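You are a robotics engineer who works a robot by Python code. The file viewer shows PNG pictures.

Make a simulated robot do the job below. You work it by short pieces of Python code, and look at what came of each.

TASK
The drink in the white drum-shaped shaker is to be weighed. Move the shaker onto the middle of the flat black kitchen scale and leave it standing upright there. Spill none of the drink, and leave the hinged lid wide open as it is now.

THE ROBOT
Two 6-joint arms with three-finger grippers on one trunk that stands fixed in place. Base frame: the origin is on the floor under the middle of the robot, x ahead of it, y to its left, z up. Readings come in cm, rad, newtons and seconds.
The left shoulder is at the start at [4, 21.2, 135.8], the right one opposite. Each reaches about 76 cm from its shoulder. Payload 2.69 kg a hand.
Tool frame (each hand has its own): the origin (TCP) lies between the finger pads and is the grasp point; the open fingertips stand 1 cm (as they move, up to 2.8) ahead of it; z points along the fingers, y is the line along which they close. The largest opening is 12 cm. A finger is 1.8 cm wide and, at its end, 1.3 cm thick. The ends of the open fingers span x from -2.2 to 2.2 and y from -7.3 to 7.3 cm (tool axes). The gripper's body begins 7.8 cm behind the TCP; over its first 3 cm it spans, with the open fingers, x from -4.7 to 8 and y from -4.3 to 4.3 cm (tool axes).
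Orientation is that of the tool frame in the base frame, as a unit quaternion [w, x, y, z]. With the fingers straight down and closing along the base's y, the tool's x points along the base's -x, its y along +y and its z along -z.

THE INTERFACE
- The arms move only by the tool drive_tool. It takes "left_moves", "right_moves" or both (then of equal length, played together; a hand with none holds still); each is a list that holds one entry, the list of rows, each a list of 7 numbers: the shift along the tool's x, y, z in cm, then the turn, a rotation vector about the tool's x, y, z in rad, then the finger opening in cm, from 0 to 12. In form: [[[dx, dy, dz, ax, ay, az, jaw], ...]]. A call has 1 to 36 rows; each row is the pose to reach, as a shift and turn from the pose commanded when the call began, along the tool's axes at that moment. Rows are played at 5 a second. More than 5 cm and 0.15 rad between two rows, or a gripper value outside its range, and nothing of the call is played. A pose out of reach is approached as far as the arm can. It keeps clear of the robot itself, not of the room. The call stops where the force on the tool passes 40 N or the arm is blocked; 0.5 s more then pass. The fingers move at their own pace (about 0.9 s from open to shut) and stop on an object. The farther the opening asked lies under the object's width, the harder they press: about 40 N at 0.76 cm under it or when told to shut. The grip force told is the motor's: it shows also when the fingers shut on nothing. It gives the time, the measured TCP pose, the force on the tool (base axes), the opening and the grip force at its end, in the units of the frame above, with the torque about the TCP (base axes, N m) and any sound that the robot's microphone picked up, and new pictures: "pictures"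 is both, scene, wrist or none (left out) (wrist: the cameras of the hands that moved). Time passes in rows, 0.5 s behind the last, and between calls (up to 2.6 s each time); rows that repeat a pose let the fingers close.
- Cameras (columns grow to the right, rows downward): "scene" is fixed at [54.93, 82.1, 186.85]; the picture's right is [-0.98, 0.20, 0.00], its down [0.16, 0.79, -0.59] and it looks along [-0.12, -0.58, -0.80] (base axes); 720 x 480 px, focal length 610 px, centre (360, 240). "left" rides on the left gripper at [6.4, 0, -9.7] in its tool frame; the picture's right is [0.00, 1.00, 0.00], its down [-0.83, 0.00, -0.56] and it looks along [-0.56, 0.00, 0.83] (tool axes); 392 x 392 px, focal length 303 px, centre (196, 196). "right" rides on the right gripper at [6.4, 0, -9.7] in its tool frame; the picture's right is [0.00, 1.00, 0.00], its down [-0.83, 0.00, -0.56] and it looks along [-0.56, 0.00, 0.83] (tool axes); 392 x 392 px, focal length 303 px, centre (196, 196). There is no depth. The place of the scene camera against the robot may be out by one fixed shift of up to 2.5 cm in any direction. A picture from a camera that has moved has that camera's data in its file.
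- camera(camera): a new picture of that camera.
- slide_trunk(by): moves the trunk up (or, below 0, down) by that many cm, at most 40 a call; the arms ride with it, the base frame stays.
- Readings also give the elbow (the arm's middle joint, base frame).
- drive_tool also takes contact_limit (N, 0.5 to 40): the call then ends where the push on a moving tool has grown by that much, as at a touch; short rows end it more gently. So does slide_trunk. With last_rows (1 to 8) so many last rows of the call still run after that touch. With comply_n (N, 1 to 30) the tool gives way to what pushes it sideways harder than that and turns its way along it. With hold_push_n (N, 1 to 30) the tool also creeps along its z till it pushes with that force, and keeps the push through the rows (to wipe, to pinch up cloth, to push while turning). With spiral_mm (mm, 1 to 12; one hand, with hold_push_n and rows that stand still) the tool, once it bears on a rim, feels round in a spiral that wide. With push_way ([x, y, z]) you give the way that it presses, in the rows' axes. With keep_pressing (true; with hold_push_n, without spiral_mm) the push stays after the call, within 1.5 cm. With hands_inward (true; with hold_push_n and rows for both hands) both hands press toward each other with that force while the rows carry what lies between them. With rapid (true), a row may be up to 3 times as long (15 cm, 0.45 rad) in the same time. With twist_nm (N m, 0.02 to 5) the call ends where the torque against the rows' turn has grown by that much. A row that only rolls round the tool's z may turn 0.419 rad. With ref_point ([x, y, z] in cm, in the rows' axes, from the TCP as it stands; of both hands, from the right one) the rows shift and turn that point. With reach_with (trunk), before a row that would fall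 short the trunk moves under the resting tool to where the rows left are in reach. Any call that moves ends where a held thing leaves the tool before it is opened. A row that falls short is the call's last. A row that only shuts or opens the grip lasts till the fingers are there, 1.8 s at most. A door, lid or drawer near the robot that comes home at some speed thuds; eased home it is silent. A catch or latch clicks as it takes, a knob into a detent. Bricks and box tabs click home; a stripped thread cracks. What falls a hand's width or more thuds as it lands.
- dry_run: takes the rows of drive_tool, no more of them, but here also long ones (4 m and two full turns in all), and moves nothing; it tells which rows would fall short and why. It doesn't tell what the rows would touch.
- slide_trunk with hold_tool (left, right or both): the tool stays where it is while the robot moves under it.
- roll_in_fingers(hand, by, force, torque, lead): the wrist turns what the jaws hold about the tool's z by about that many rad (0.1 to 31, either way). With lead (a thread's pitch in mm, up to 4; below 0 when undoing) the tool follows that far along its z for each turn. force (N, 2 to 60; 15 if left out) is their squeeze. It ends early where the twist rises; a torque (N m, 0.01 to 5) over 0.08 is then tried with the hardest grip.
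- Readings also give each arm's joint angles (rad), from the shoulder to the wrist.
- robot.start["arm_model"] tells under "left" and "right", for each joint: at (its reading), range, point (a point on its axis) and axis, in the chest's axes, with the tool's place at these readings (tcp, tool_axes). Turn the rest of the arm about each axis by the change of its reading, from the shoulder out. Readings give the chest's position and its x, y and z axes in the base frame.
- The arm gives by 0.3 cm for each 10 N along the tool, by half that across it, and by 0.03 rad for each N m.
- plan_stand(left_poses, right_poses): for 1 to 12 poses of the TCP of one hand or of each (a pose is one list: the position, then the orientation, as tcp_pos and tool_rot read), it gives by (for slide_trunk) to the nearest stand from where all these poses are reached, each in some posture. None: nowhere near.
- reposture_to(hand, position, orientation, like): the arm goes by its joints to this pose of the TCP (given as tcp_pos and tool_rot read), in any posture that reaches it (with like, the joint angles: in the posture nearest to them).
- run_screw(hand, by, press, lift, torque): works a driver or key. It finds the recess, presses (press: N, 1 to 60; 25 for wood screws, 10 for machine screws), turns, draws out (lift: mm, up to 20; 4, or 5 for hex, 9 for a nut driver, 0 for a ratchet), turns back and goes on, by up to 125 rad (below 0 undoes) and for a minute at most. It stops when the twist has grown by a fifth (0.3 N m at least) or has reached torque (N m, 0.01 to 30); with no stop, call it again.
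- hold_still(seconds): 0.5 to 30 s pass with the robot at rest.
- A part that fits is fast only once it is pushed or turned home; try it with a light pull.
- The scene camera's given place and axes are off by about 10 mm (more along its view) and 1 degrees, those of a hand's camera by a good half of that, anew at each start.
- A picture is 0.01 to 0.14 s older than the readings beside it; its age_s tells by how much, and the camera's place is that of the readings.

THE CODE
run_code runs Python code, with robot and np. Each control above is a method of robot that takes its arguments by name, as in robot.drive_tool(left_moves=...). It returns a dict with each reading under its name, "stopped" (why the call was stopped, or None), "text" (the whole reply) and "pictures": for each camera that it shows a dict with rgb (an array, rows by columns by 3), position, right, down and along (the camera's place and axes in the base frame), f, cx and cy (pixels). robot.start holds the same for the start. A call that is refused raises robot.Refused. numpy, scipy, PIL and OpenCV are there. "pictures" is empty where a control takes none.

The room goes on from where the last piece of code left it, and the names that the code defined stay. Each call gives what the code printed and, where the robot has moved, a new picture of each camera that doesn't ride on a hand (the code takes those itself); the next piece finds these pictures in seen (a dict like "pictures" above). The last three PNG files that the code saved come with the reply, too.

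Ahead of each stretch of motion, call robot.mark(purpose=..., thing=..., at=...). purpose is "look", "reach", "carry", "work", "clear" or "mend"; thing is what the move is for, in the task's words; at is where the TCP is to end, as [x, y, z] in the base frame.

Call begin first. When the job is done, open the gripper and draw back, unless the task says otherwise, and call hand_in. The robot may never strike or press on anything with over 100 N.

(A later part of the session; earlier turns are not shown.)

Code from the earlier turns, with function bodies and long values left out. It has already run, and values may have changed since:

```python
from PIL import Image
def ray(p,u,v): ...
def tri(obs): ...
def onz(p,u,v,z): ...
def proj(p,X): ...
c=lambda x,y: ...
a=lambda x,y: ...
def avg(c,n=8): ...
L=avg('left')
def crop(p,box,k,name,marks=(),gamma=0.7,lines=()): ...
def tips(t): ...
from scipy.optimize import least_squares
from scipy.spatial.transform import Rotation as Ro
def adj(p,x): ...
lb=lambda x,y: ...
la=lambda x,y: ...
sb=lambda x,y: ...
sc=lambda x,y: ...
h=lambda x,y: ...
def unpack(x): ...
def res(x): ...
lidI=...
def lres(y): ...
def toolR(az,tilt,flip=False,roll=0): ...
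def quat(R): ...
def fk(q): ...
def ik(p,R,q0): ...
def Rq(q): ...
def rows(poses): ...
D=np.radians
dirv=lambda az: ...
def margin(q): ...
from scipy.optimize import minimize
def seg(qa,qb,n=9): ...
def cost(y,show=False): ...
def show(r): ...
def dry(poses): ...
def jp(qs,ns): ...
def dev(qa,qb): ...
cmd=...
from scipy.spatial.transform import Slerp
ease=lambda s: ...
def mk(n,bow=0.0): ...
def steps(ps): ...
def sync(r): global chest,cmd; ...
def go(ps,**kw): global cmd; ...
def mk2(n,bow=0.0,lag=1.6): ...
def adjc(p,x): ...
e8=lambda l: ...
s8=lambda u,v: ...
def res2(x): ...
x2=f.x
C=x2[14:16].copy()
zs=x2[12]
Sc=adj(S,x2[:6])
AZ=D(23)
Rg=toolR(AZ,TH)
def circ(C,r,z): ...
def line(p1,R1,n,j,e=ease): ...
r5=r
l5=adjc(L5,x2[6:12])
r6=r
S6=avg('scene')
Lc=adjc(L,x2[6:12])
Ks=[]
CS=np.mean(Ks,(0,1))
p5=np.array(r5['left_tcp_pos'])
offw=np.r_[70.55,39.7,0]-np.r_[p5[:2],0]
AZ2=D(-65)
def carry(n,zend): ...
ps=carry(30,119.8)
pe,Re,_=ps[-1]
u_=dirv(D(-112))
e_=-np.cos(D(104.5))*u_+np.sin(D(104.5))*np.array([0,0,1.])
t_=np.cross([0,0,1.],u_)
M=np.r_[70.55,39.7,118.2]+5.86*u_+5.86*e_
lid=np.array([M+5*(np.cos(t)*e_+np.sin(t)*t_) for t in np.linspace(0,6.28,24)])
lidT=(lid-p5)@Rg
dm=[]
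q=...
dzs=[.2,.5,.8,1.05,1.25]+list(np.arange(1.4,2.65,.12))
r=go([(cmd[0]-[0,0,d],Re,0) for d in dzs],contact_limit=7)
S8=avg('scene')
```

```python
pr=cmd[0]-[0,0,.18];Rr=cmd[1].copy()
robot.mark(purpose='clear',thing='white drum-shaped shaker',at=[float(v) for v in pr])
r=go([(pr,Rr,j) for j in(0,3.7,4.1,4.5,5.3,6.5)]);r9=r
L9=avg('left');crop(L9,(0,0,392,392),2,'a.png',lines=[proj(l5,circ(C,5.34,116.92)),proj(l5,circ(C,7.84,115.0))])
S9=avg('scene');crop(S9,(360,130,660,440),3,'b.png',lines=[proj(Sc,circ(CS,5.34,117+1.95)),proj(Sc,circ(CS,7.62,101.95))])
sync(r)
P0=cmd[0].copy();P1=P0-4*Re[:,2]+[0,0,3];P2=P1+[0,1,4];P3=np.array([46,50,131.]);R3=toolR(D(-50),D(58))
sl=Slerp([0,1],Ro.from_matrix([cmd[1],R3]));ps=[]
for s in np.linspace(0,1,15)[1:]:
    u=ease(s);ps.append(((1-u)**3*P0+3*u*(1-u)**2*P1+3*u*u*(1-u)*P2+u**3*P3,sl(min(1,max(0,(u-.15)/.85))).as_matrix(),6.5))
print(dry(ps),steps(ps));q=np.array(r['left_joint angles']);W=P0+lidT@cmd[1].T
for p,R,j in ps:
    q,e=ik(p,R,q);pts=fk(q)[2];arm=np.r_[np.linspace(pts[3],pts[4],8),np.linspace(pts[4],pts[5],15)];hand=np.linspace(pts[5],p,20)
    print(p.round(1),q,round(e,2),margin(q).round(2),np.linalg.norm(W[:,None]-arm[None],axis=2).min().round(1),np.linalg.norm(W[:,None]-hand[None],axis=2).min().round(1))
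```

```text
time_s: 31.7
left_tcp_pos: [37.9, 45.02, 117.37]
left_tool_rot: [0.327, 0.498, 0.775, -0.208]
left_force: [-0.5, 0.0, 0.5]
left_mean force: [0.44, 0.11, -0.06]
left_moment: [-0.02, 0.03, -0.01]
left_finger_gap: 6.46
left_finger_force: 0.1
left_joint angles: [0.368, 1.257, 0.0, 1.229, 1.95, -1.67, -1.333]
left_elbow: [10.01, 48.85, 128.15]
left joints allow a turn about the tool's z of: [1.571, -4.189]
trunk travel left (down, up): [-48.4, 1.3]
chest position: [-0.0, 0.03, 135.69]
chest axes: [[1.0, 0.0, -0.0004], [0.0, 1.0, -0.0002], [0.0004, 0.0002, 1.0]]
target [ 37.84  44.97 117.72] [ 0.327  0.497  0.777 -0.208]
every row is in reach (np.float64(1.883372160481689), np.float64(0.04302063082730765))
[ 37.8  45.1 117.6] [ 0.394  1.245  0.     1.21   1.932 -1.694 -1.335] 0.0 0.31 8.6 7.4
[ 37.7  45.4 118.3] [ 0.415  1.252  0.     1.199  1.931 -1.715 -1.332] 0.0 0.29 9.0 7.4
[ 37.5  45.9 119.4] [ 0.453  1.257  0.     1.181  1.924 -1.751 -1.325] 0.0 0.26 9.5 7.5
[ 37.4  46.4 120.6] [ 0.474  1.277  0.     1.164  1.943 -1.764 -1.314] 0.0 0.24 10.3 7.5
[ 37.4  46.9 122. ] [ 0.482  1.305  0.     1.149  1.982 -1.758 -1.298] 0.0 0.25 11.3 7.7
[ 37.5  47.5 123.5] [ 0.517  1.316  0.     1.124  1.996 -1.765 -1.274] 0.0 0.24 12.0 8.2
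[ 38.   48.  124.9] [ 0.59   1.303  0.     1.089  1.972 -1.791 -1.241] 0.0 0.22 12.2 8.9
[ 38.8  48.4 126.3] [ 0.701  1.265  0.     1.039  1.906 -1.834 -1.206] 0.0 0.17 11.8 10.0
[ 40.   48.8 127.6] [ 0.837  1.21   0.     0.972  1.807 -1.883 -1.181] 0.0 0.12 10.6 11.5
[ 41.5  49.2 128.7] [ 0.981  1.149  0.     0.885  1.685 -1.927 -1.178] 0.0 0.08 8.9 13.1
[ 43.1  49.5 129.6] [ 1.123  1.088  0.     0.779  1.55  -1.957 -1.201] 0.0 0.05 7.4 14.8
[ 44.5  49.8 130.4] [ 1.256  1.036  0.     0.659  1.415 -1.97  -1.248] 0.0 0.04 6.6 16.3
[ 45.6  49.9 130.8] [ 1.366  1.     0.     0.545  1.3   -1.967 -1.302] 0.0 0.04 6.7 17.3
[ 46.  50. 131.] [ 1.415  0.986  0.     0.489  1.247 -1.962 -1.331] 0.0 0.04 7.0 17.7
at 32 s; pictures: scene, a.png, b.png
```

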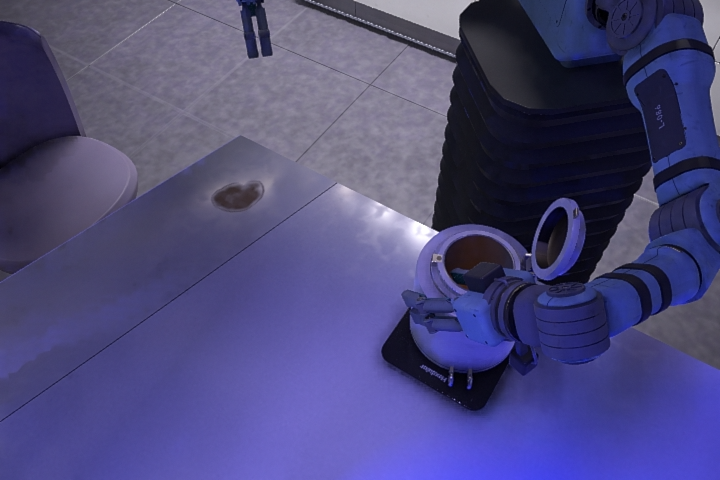

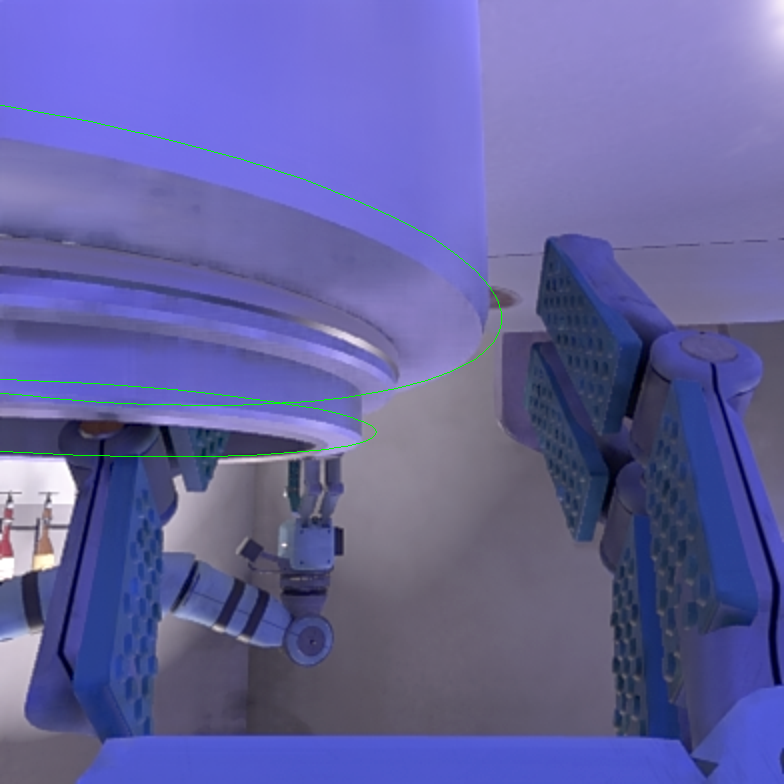

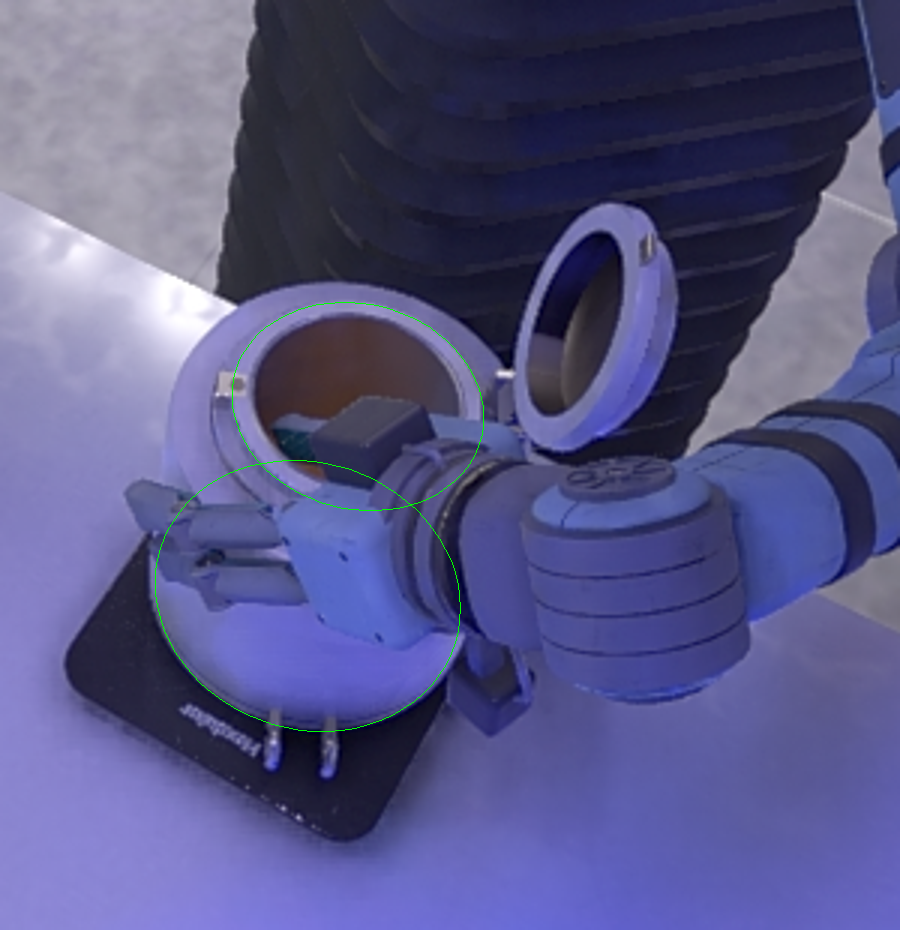

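```python
OB=np.r_[W+[0,0,.6],circ(CS,5.4,119)[::4],circ(CS,7.9,117)[::4]]
def clear(p,R,q):
    pts=fk(q)[2];arm=np.r_[np.linspace(pts[1],pts[3],10),np.linspace(pts[3],pts[4],5),np.linspace(pts[4],pts[5],10)]
    body=np.linspace(pts[5],p-10*R[:,2],8);fing=p+np.array([[x_,y_,z_] for x_ in(-2.2,2.2) for y_ in(-4.6,4.6) for z_ in(-3,2.6)]+[[8,0,-9]])@R.T
    d=lambda A:np.linalg.norm(OB[:,None]-A[None],axis=2).min()
    return np.array([d(arm)-5,d(body)-4.5,d(fing)])
q9=np.array(r9['left_joint angles'])
def cst(y):
    q=np.insert(y,2,0);p,R,_=fk(q);cl=clear(p,R,q)
    return (np.maximum(0,np.array([8,10,11])-cl)**2).sum()+.3*np.linalg.norm(p-P0)+6*np.linalg.norm(Ro.from_matrix(R@Re.T).as_rotvec())**2+3*((q-q9)**2).sum()
oo=minimize(cst,np.delete(np.array([.6,1.3,0,1.09,1.97,-1.79,-1.24]),2),bounds=[(-.5,2),(.5,1.36),(.6,2.2),(-2.6,2.6),(-1.88,-.5),(-2.8,2.8)],method='L-BFGS-B',options={'maxiter':40})
qe=np.insert(oo.x,2,0);P3,R3,_=fk(qe);print(qe,P3,R3[:,2],clear(P3,R3,qe))
P1=P0-3.5*Re[:,2]+[0,0,2.5];P2=P1+(P3-P1)*.4+[0,0,1]
sl=Slerp([0,1],Ro.from_matrix([cmd[1],R3]));ps=[]
for s in np.linspace(0,1,13)[1:]:
    u=ease(s);ps.append(((1-u)**3*P0+3*u*(1-u)**2*P1+3*u*u*(1-u)*P2+u**3*P3,sl(min(1,max(0,(u-.15)/.85))).as_matrix(),6.5))
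print(dry(ps),steps(ps));q=q9
for p,R,j in ps:
    q,e=ik(p,R,q);sf=p+np.array([[x_,y_,z_] for x_ in(-.9,.9) for y_ in(-4.6,-3.25) for z_ in np.linspace(-3,2.6,8)])@R.T;ins=sf[sf[:,2]<119.6]
    print(p.round(1),q,round(e,2),margin(q).round(2),clear(p,R,q).round(1),np.linalg.norm(ins[:,:2]-CS,axis=1).max().round(2) if len(ins) else None)
```

```text
[ 0.732  1.338  0.     1.309  1.979 -1.586 -1.087] [ 41.848  45.414 134.074] [ 0.603 -0.588 -0.539] [ 7.962  9.786 10.851]
every row is in reach (np.float64(2.20364235491263), np.float64(0.051824276758942314))
[ 37.8  45.2 117.7] [ 0.395  1.245  0.     1.209  1.932 -1.695 -1.335] 0.0 0.31 [3.5 2.4 1.5] 3.98
[ 37.7  45.5 118.5] [ 0.422  1.251  0.     1.197  1.929 -1.721 -1.329] 0.0 0.29 [3.9 2.9 0.9] 3.83
[ 37.6  45.9 119.7] [ 0.469  1.256  0.     1.181  1.92  -1.759 -1.316] 0.0 0.25 [4.3 3.  1.3] 3.37
[ 37.7  46.2 121.4] [ 0.432  1.314  0.     1.201  1.997 -1.704 -1.317] 0.0 0.3 [5.5 3.1 2.7] 2.97
[ 37.9  46.4 123.3] [ 0.397  1.376  0.     1.223  2.077 -1.641 -1.317] 0.0 0.37 [6.8 3.5 3.3] None
[ 38.4  46.5 125.3] [ 0.374  1.431  0.     1.246  2.148 -1.578 -1.311] 0.0 0.43 [7.9 4.3 3.7] None
[ 39.   46.4 127.4] [ 0.388  1.462  0.     1.267  2.182 -1.534 -1.289] 0.0 0.47 [8.7 5.3 4.9] None
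[ 39.8  46.2 129.4] [ 0.46   1.451  0.     1.284  2.156 -1.527 -1.239] 0.0 0.48 [9.  6.5 6.5] None
[ 40.5  45.9 131.3] [ 0.561  1.414  0.     1.296  2.095 -1.544 -1.179] 0.0 0.46 [8.8 7.7 8.1] None
[ 41.2  45.7 132.7] [ 0.65   1.376  0.     1.304  2.036 -1.565 -1.13 ] 0.0 0.44 [8.5 8.7 9.5] None
[ 41.7  45.5 133.7] [ 0.71   1.349  0.     1.308  1.994 -1.58  -1.098] 0.0 0.43 [ 8.1  9.5 10.5] None
[ 41.8  45.4 134.1] [ 0.732  1.338  0.     1.309  1.979 -1.586 -1.087] 0.0 0.42 [ 8.   9.8 10.9] None
at 32 s; pictures: scene
```

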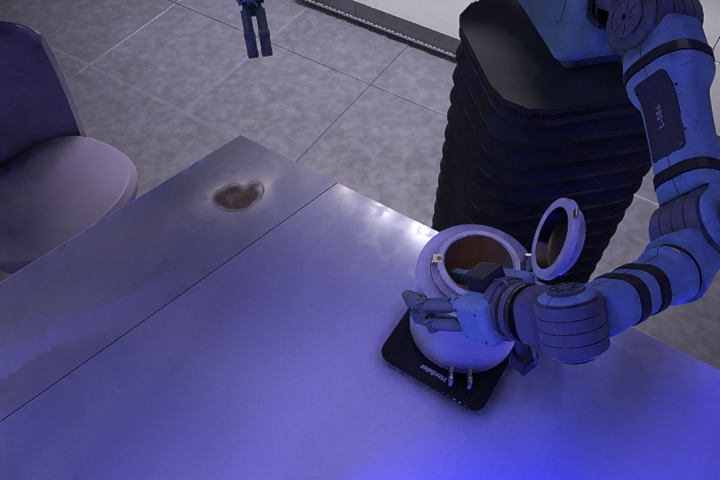

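```python
P1=P0-2.5*Re[:,2]+[0,0,3.2];P2=P1+(P3-P1)*.4+[0,0,1];ps=[]
for s in np.linspace(0,1,14)[1:]:
    u=ease(s);ps.append(((1-u)**3*P0+3*u*(1-u)**2*P1+3*u*u*(1-u)*P2+u**3*P3,sl(min(1,u**1.9)).as_matrix(),6.5 if s<.8 else 12))
q=q9;ok=True
for p,R,j in ps:
    q,e=ik(p,R,q);print(q,clear(p,R,q).round(1));ok&=e<.05 and clear(p,R,q)[0]>3
t=dry(ps);print(t)
if ok and t.startswith('every'):
    robot.mark(purpose='clear',thing='white drum-shaped shaker',at=[float(v) for v in P3])
    r=go(ps)
    SA=avg('scene');K=np.mean(Ks,0)
    crop(SA,(360,130,660,440),4,'b.png',lines=[proj(Sc,circ(CS,5.34,117+1.95)),proj(Sc,circ(CS,7.62,101.95)),proj(Sc,np.c_[np.r_[K,K[:1]],[zs]*5])])
    LA=avg('left');crop(LA,(0,0,392,392),2,'a.png')
```

```text
[ 0.394  1.244  0.     1.211  1.932 -1.693 -1.334] [3.4 2.4 1.6]
[ 0.411  1.252  0.     1.206  1.934 -1.708 -1.327] [3.7 2.9 1.1]
[ 0.438  1.263  0.     1.201  1.939 -1.727 -1.316] [4.2 2.9 1.2]
[ 0.472  1.275  0.     1.197  1.944 -1.745 -1.298] [4.7 3.2 2.3]
[ 0.513  1.288  0.     1.197  1.95  -1.757 -1.275] [5.3 3.6 3.5]
[ 0.557  1.299  0.     1.203  1.956 -1.759 -1.247] [5.9 4.4 3.6]
[ 0.601  1.308  0.     1.214  1.962 -1.75  -1.215] [6.4 5.2 4.4]
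[ 0.642  1.316  0.     1.23   1.967 -1.728 -1.182] [6.8 6.3 5.6]
[ 0.676  1.322  0.     1.25   1.971 -1.697 -1.152] [7.2 7.3 7.1]
[ 0.702  1.328  0.     1.271  1.975 -1.659 -1.125] [7.5 8.2 8.5]
[ 0.719  1.333  0.     1.29   1.977 -1.623 -1.105] [7.8 9.  9.7]
[ 0.729  1.337  0.     1.304  1.978 -1.596 -1.091] [ 7.9  9.6 10.5]
[ 0.732  1.338  0.     1.309  1.979 -1.586 -1.087] [ 8.   9.8 10.9]
every row is in reach
time_s: 34.7
left_tcp_pos: [41.64, 45.47, 134.26]
left_tool_rot: [0.466, 0.447, 0.755, -0.113]
left_force: [-0.1, 0.3, -0.2]
left_moment: [0.0, 0.0, 0.0]
left_finger_gap: 11.93
left_finger_force: 0.1
left_joint angles: [0.724, 1.351, 0.0, 1.318, 1.988, -1.58, -1.08]
left_elbow: [10.26, 49.95, 132.88]
left joints allow a turn about the tool's z of: [1.92, -4.014]
trunk travel left (down, up): [-48.4, 1.3]
chest position: [-0.02, 0.02, 135.69]
chest axes: [[1.0, 0.0, -0.0002], [0.0, 1.0, -0.0001], [0.0002, 0.0001, 1.0]]
target [ 41.848  45.414 134.074] [ 0.467  0.447  0.755 -0.113]
at 35 s; pictures: scene, b.png, a.png
```

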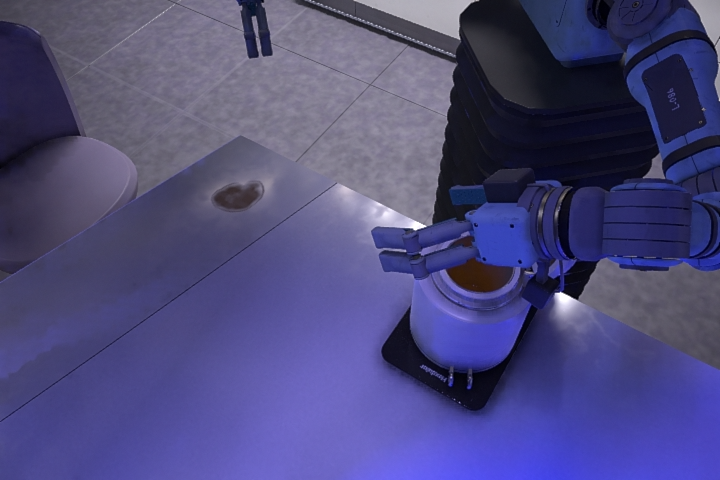

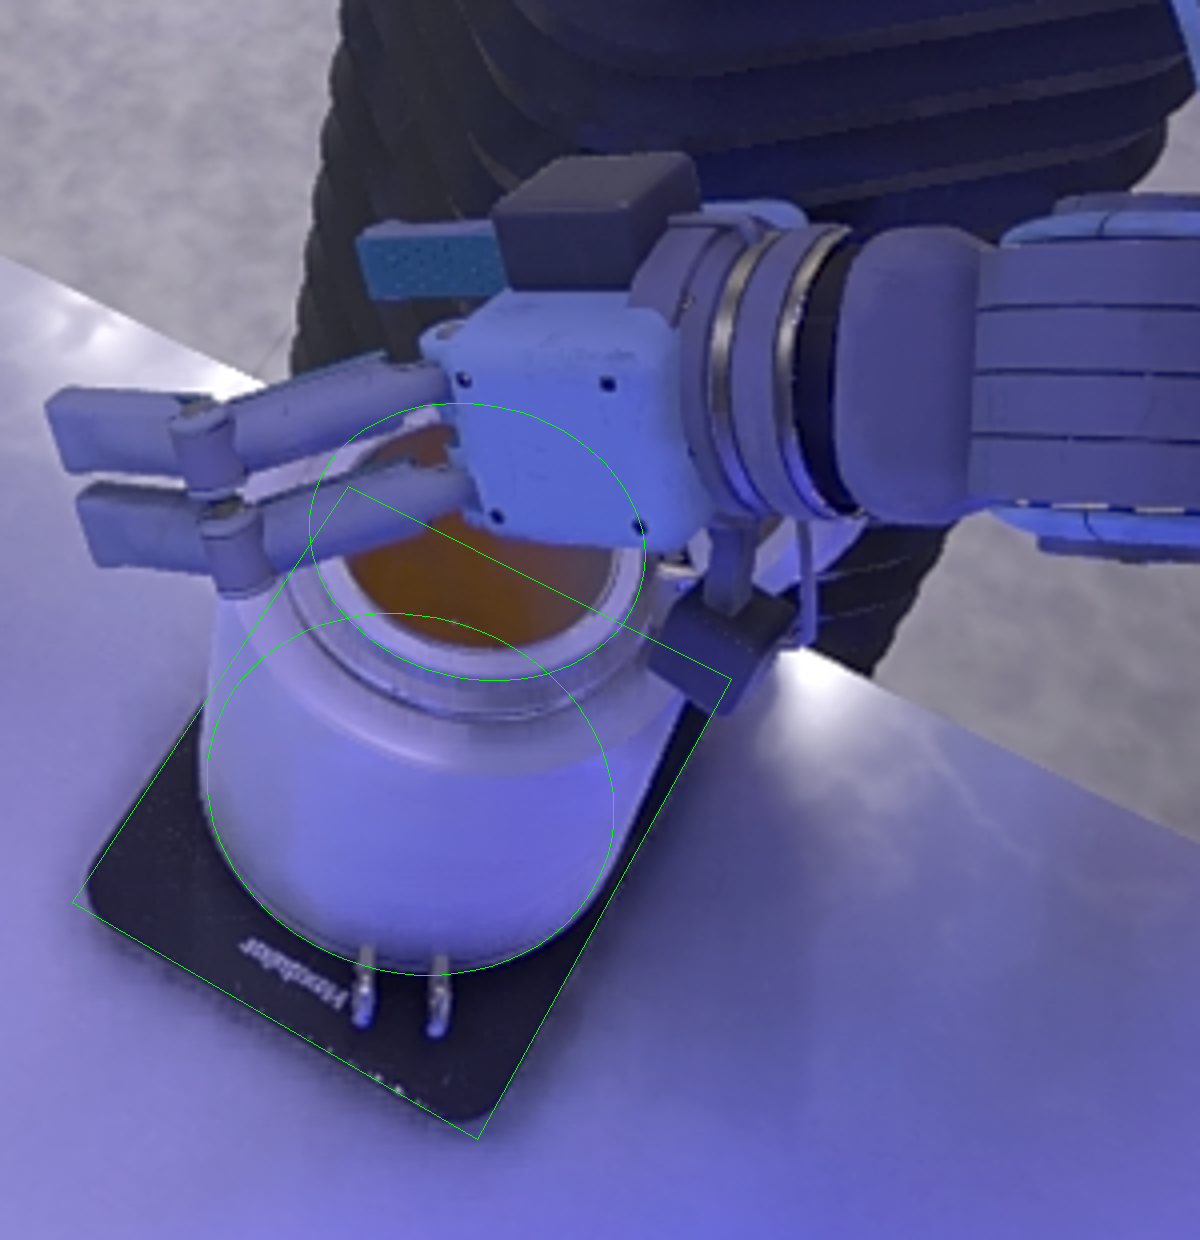

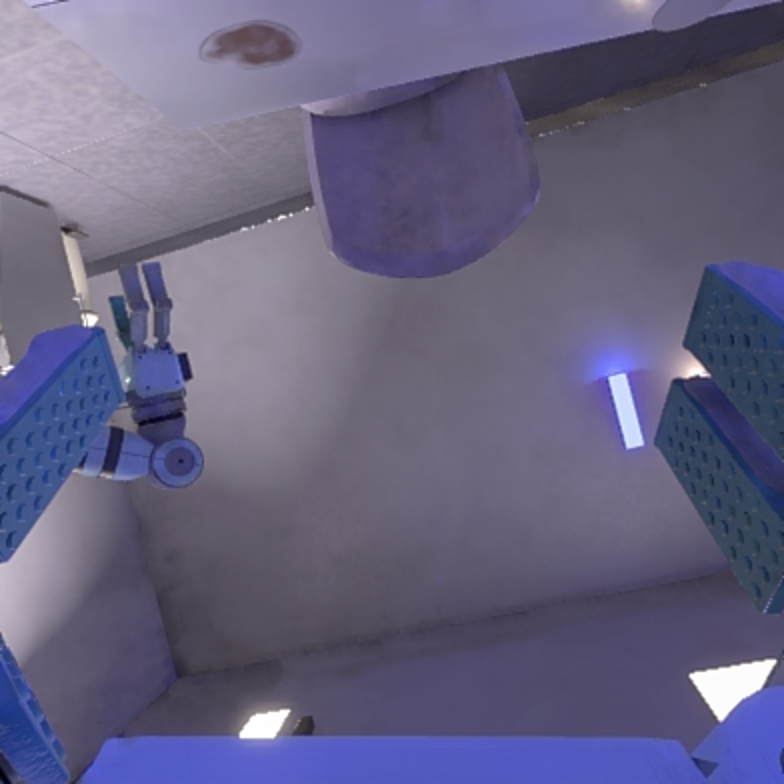

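```python
def lidfit(pts,Cc,zh,az0,fix=None):
    def rs(y):
        az,op=y[:2];rh,dz,r_=y[2:] if fix is None else fix
        u=dirv(az);H=np.r_[Cc,zh+dz]+rh*u;e=-np.cos(op)*u+np.sin(op)*np.array([0,0,1.]);n=np.cross(e,np.cross([0,0,1.],u));M=H+e*rh;out=[]
        for q in pts:
            o_,d=ray(Sc,*q);out.append(np.linalg.norm(o_+d*((M-o_)@n)/(d@n)-M)-r_)
        return out
    return least_squares(rs,[az0,1.8]+([5.9,0,3.8] if fix is None else []))
g0=lidfit(lidI,C,118.3,-1.9);print(np.degrees(g0.x[:2]),g0.x[2:])
l9=[(360+u/3,130+v/3) for u,v in[(606,233),(622,265),(618,320),(597,375),(570,405),(548,415),(529,385),(532,330),(552,275),(580,243)]]
g1=lidfit(l9,CS,120.25,2.85,g0.x[2:]);print(np.degrees(g1.x),np.round(g1.fun,2))
Image.fromarray(np.hstack([crop(S9,(510,190,610,300),6,None),crop(SA,(510,190,610,300),6,None)])).save('a.png')
```

```text
[-110.654  105.019] [5.883 0.051 3.797]
[159.819 104.582] [-0.   -0.    0.02 -0.03 -0.25 -0.12 -0.08  0.01  0.02 -0.19]
at 35 s; pictures: a.png
```

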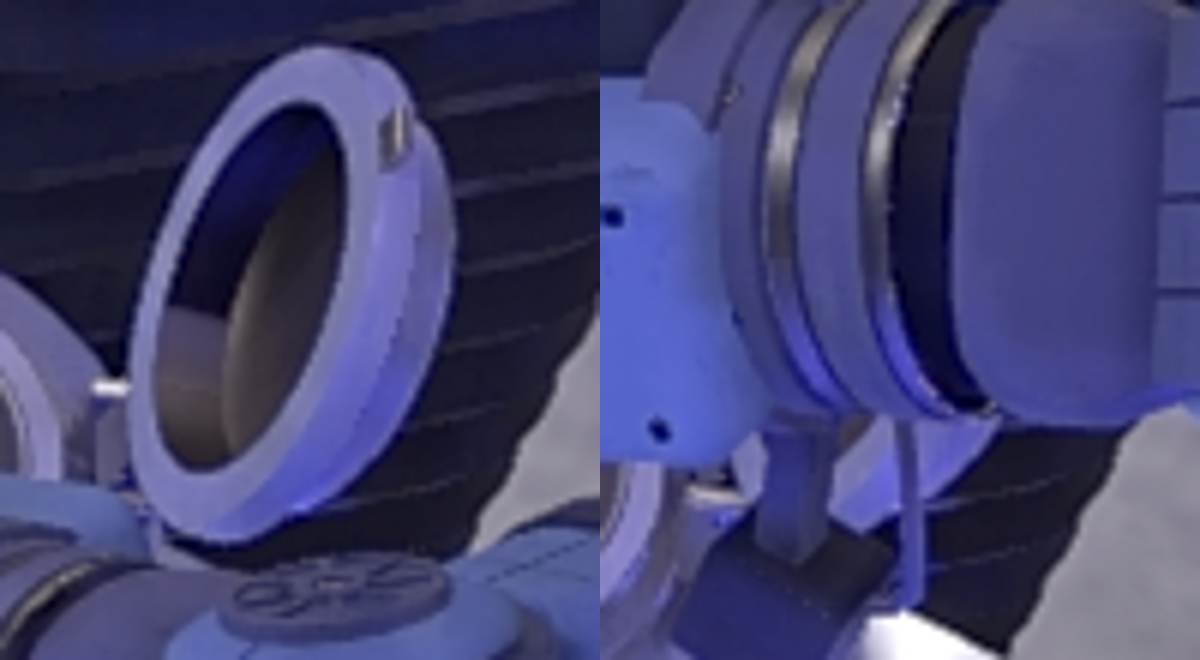

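Request:
hand_in()

```text
Handed in.
```

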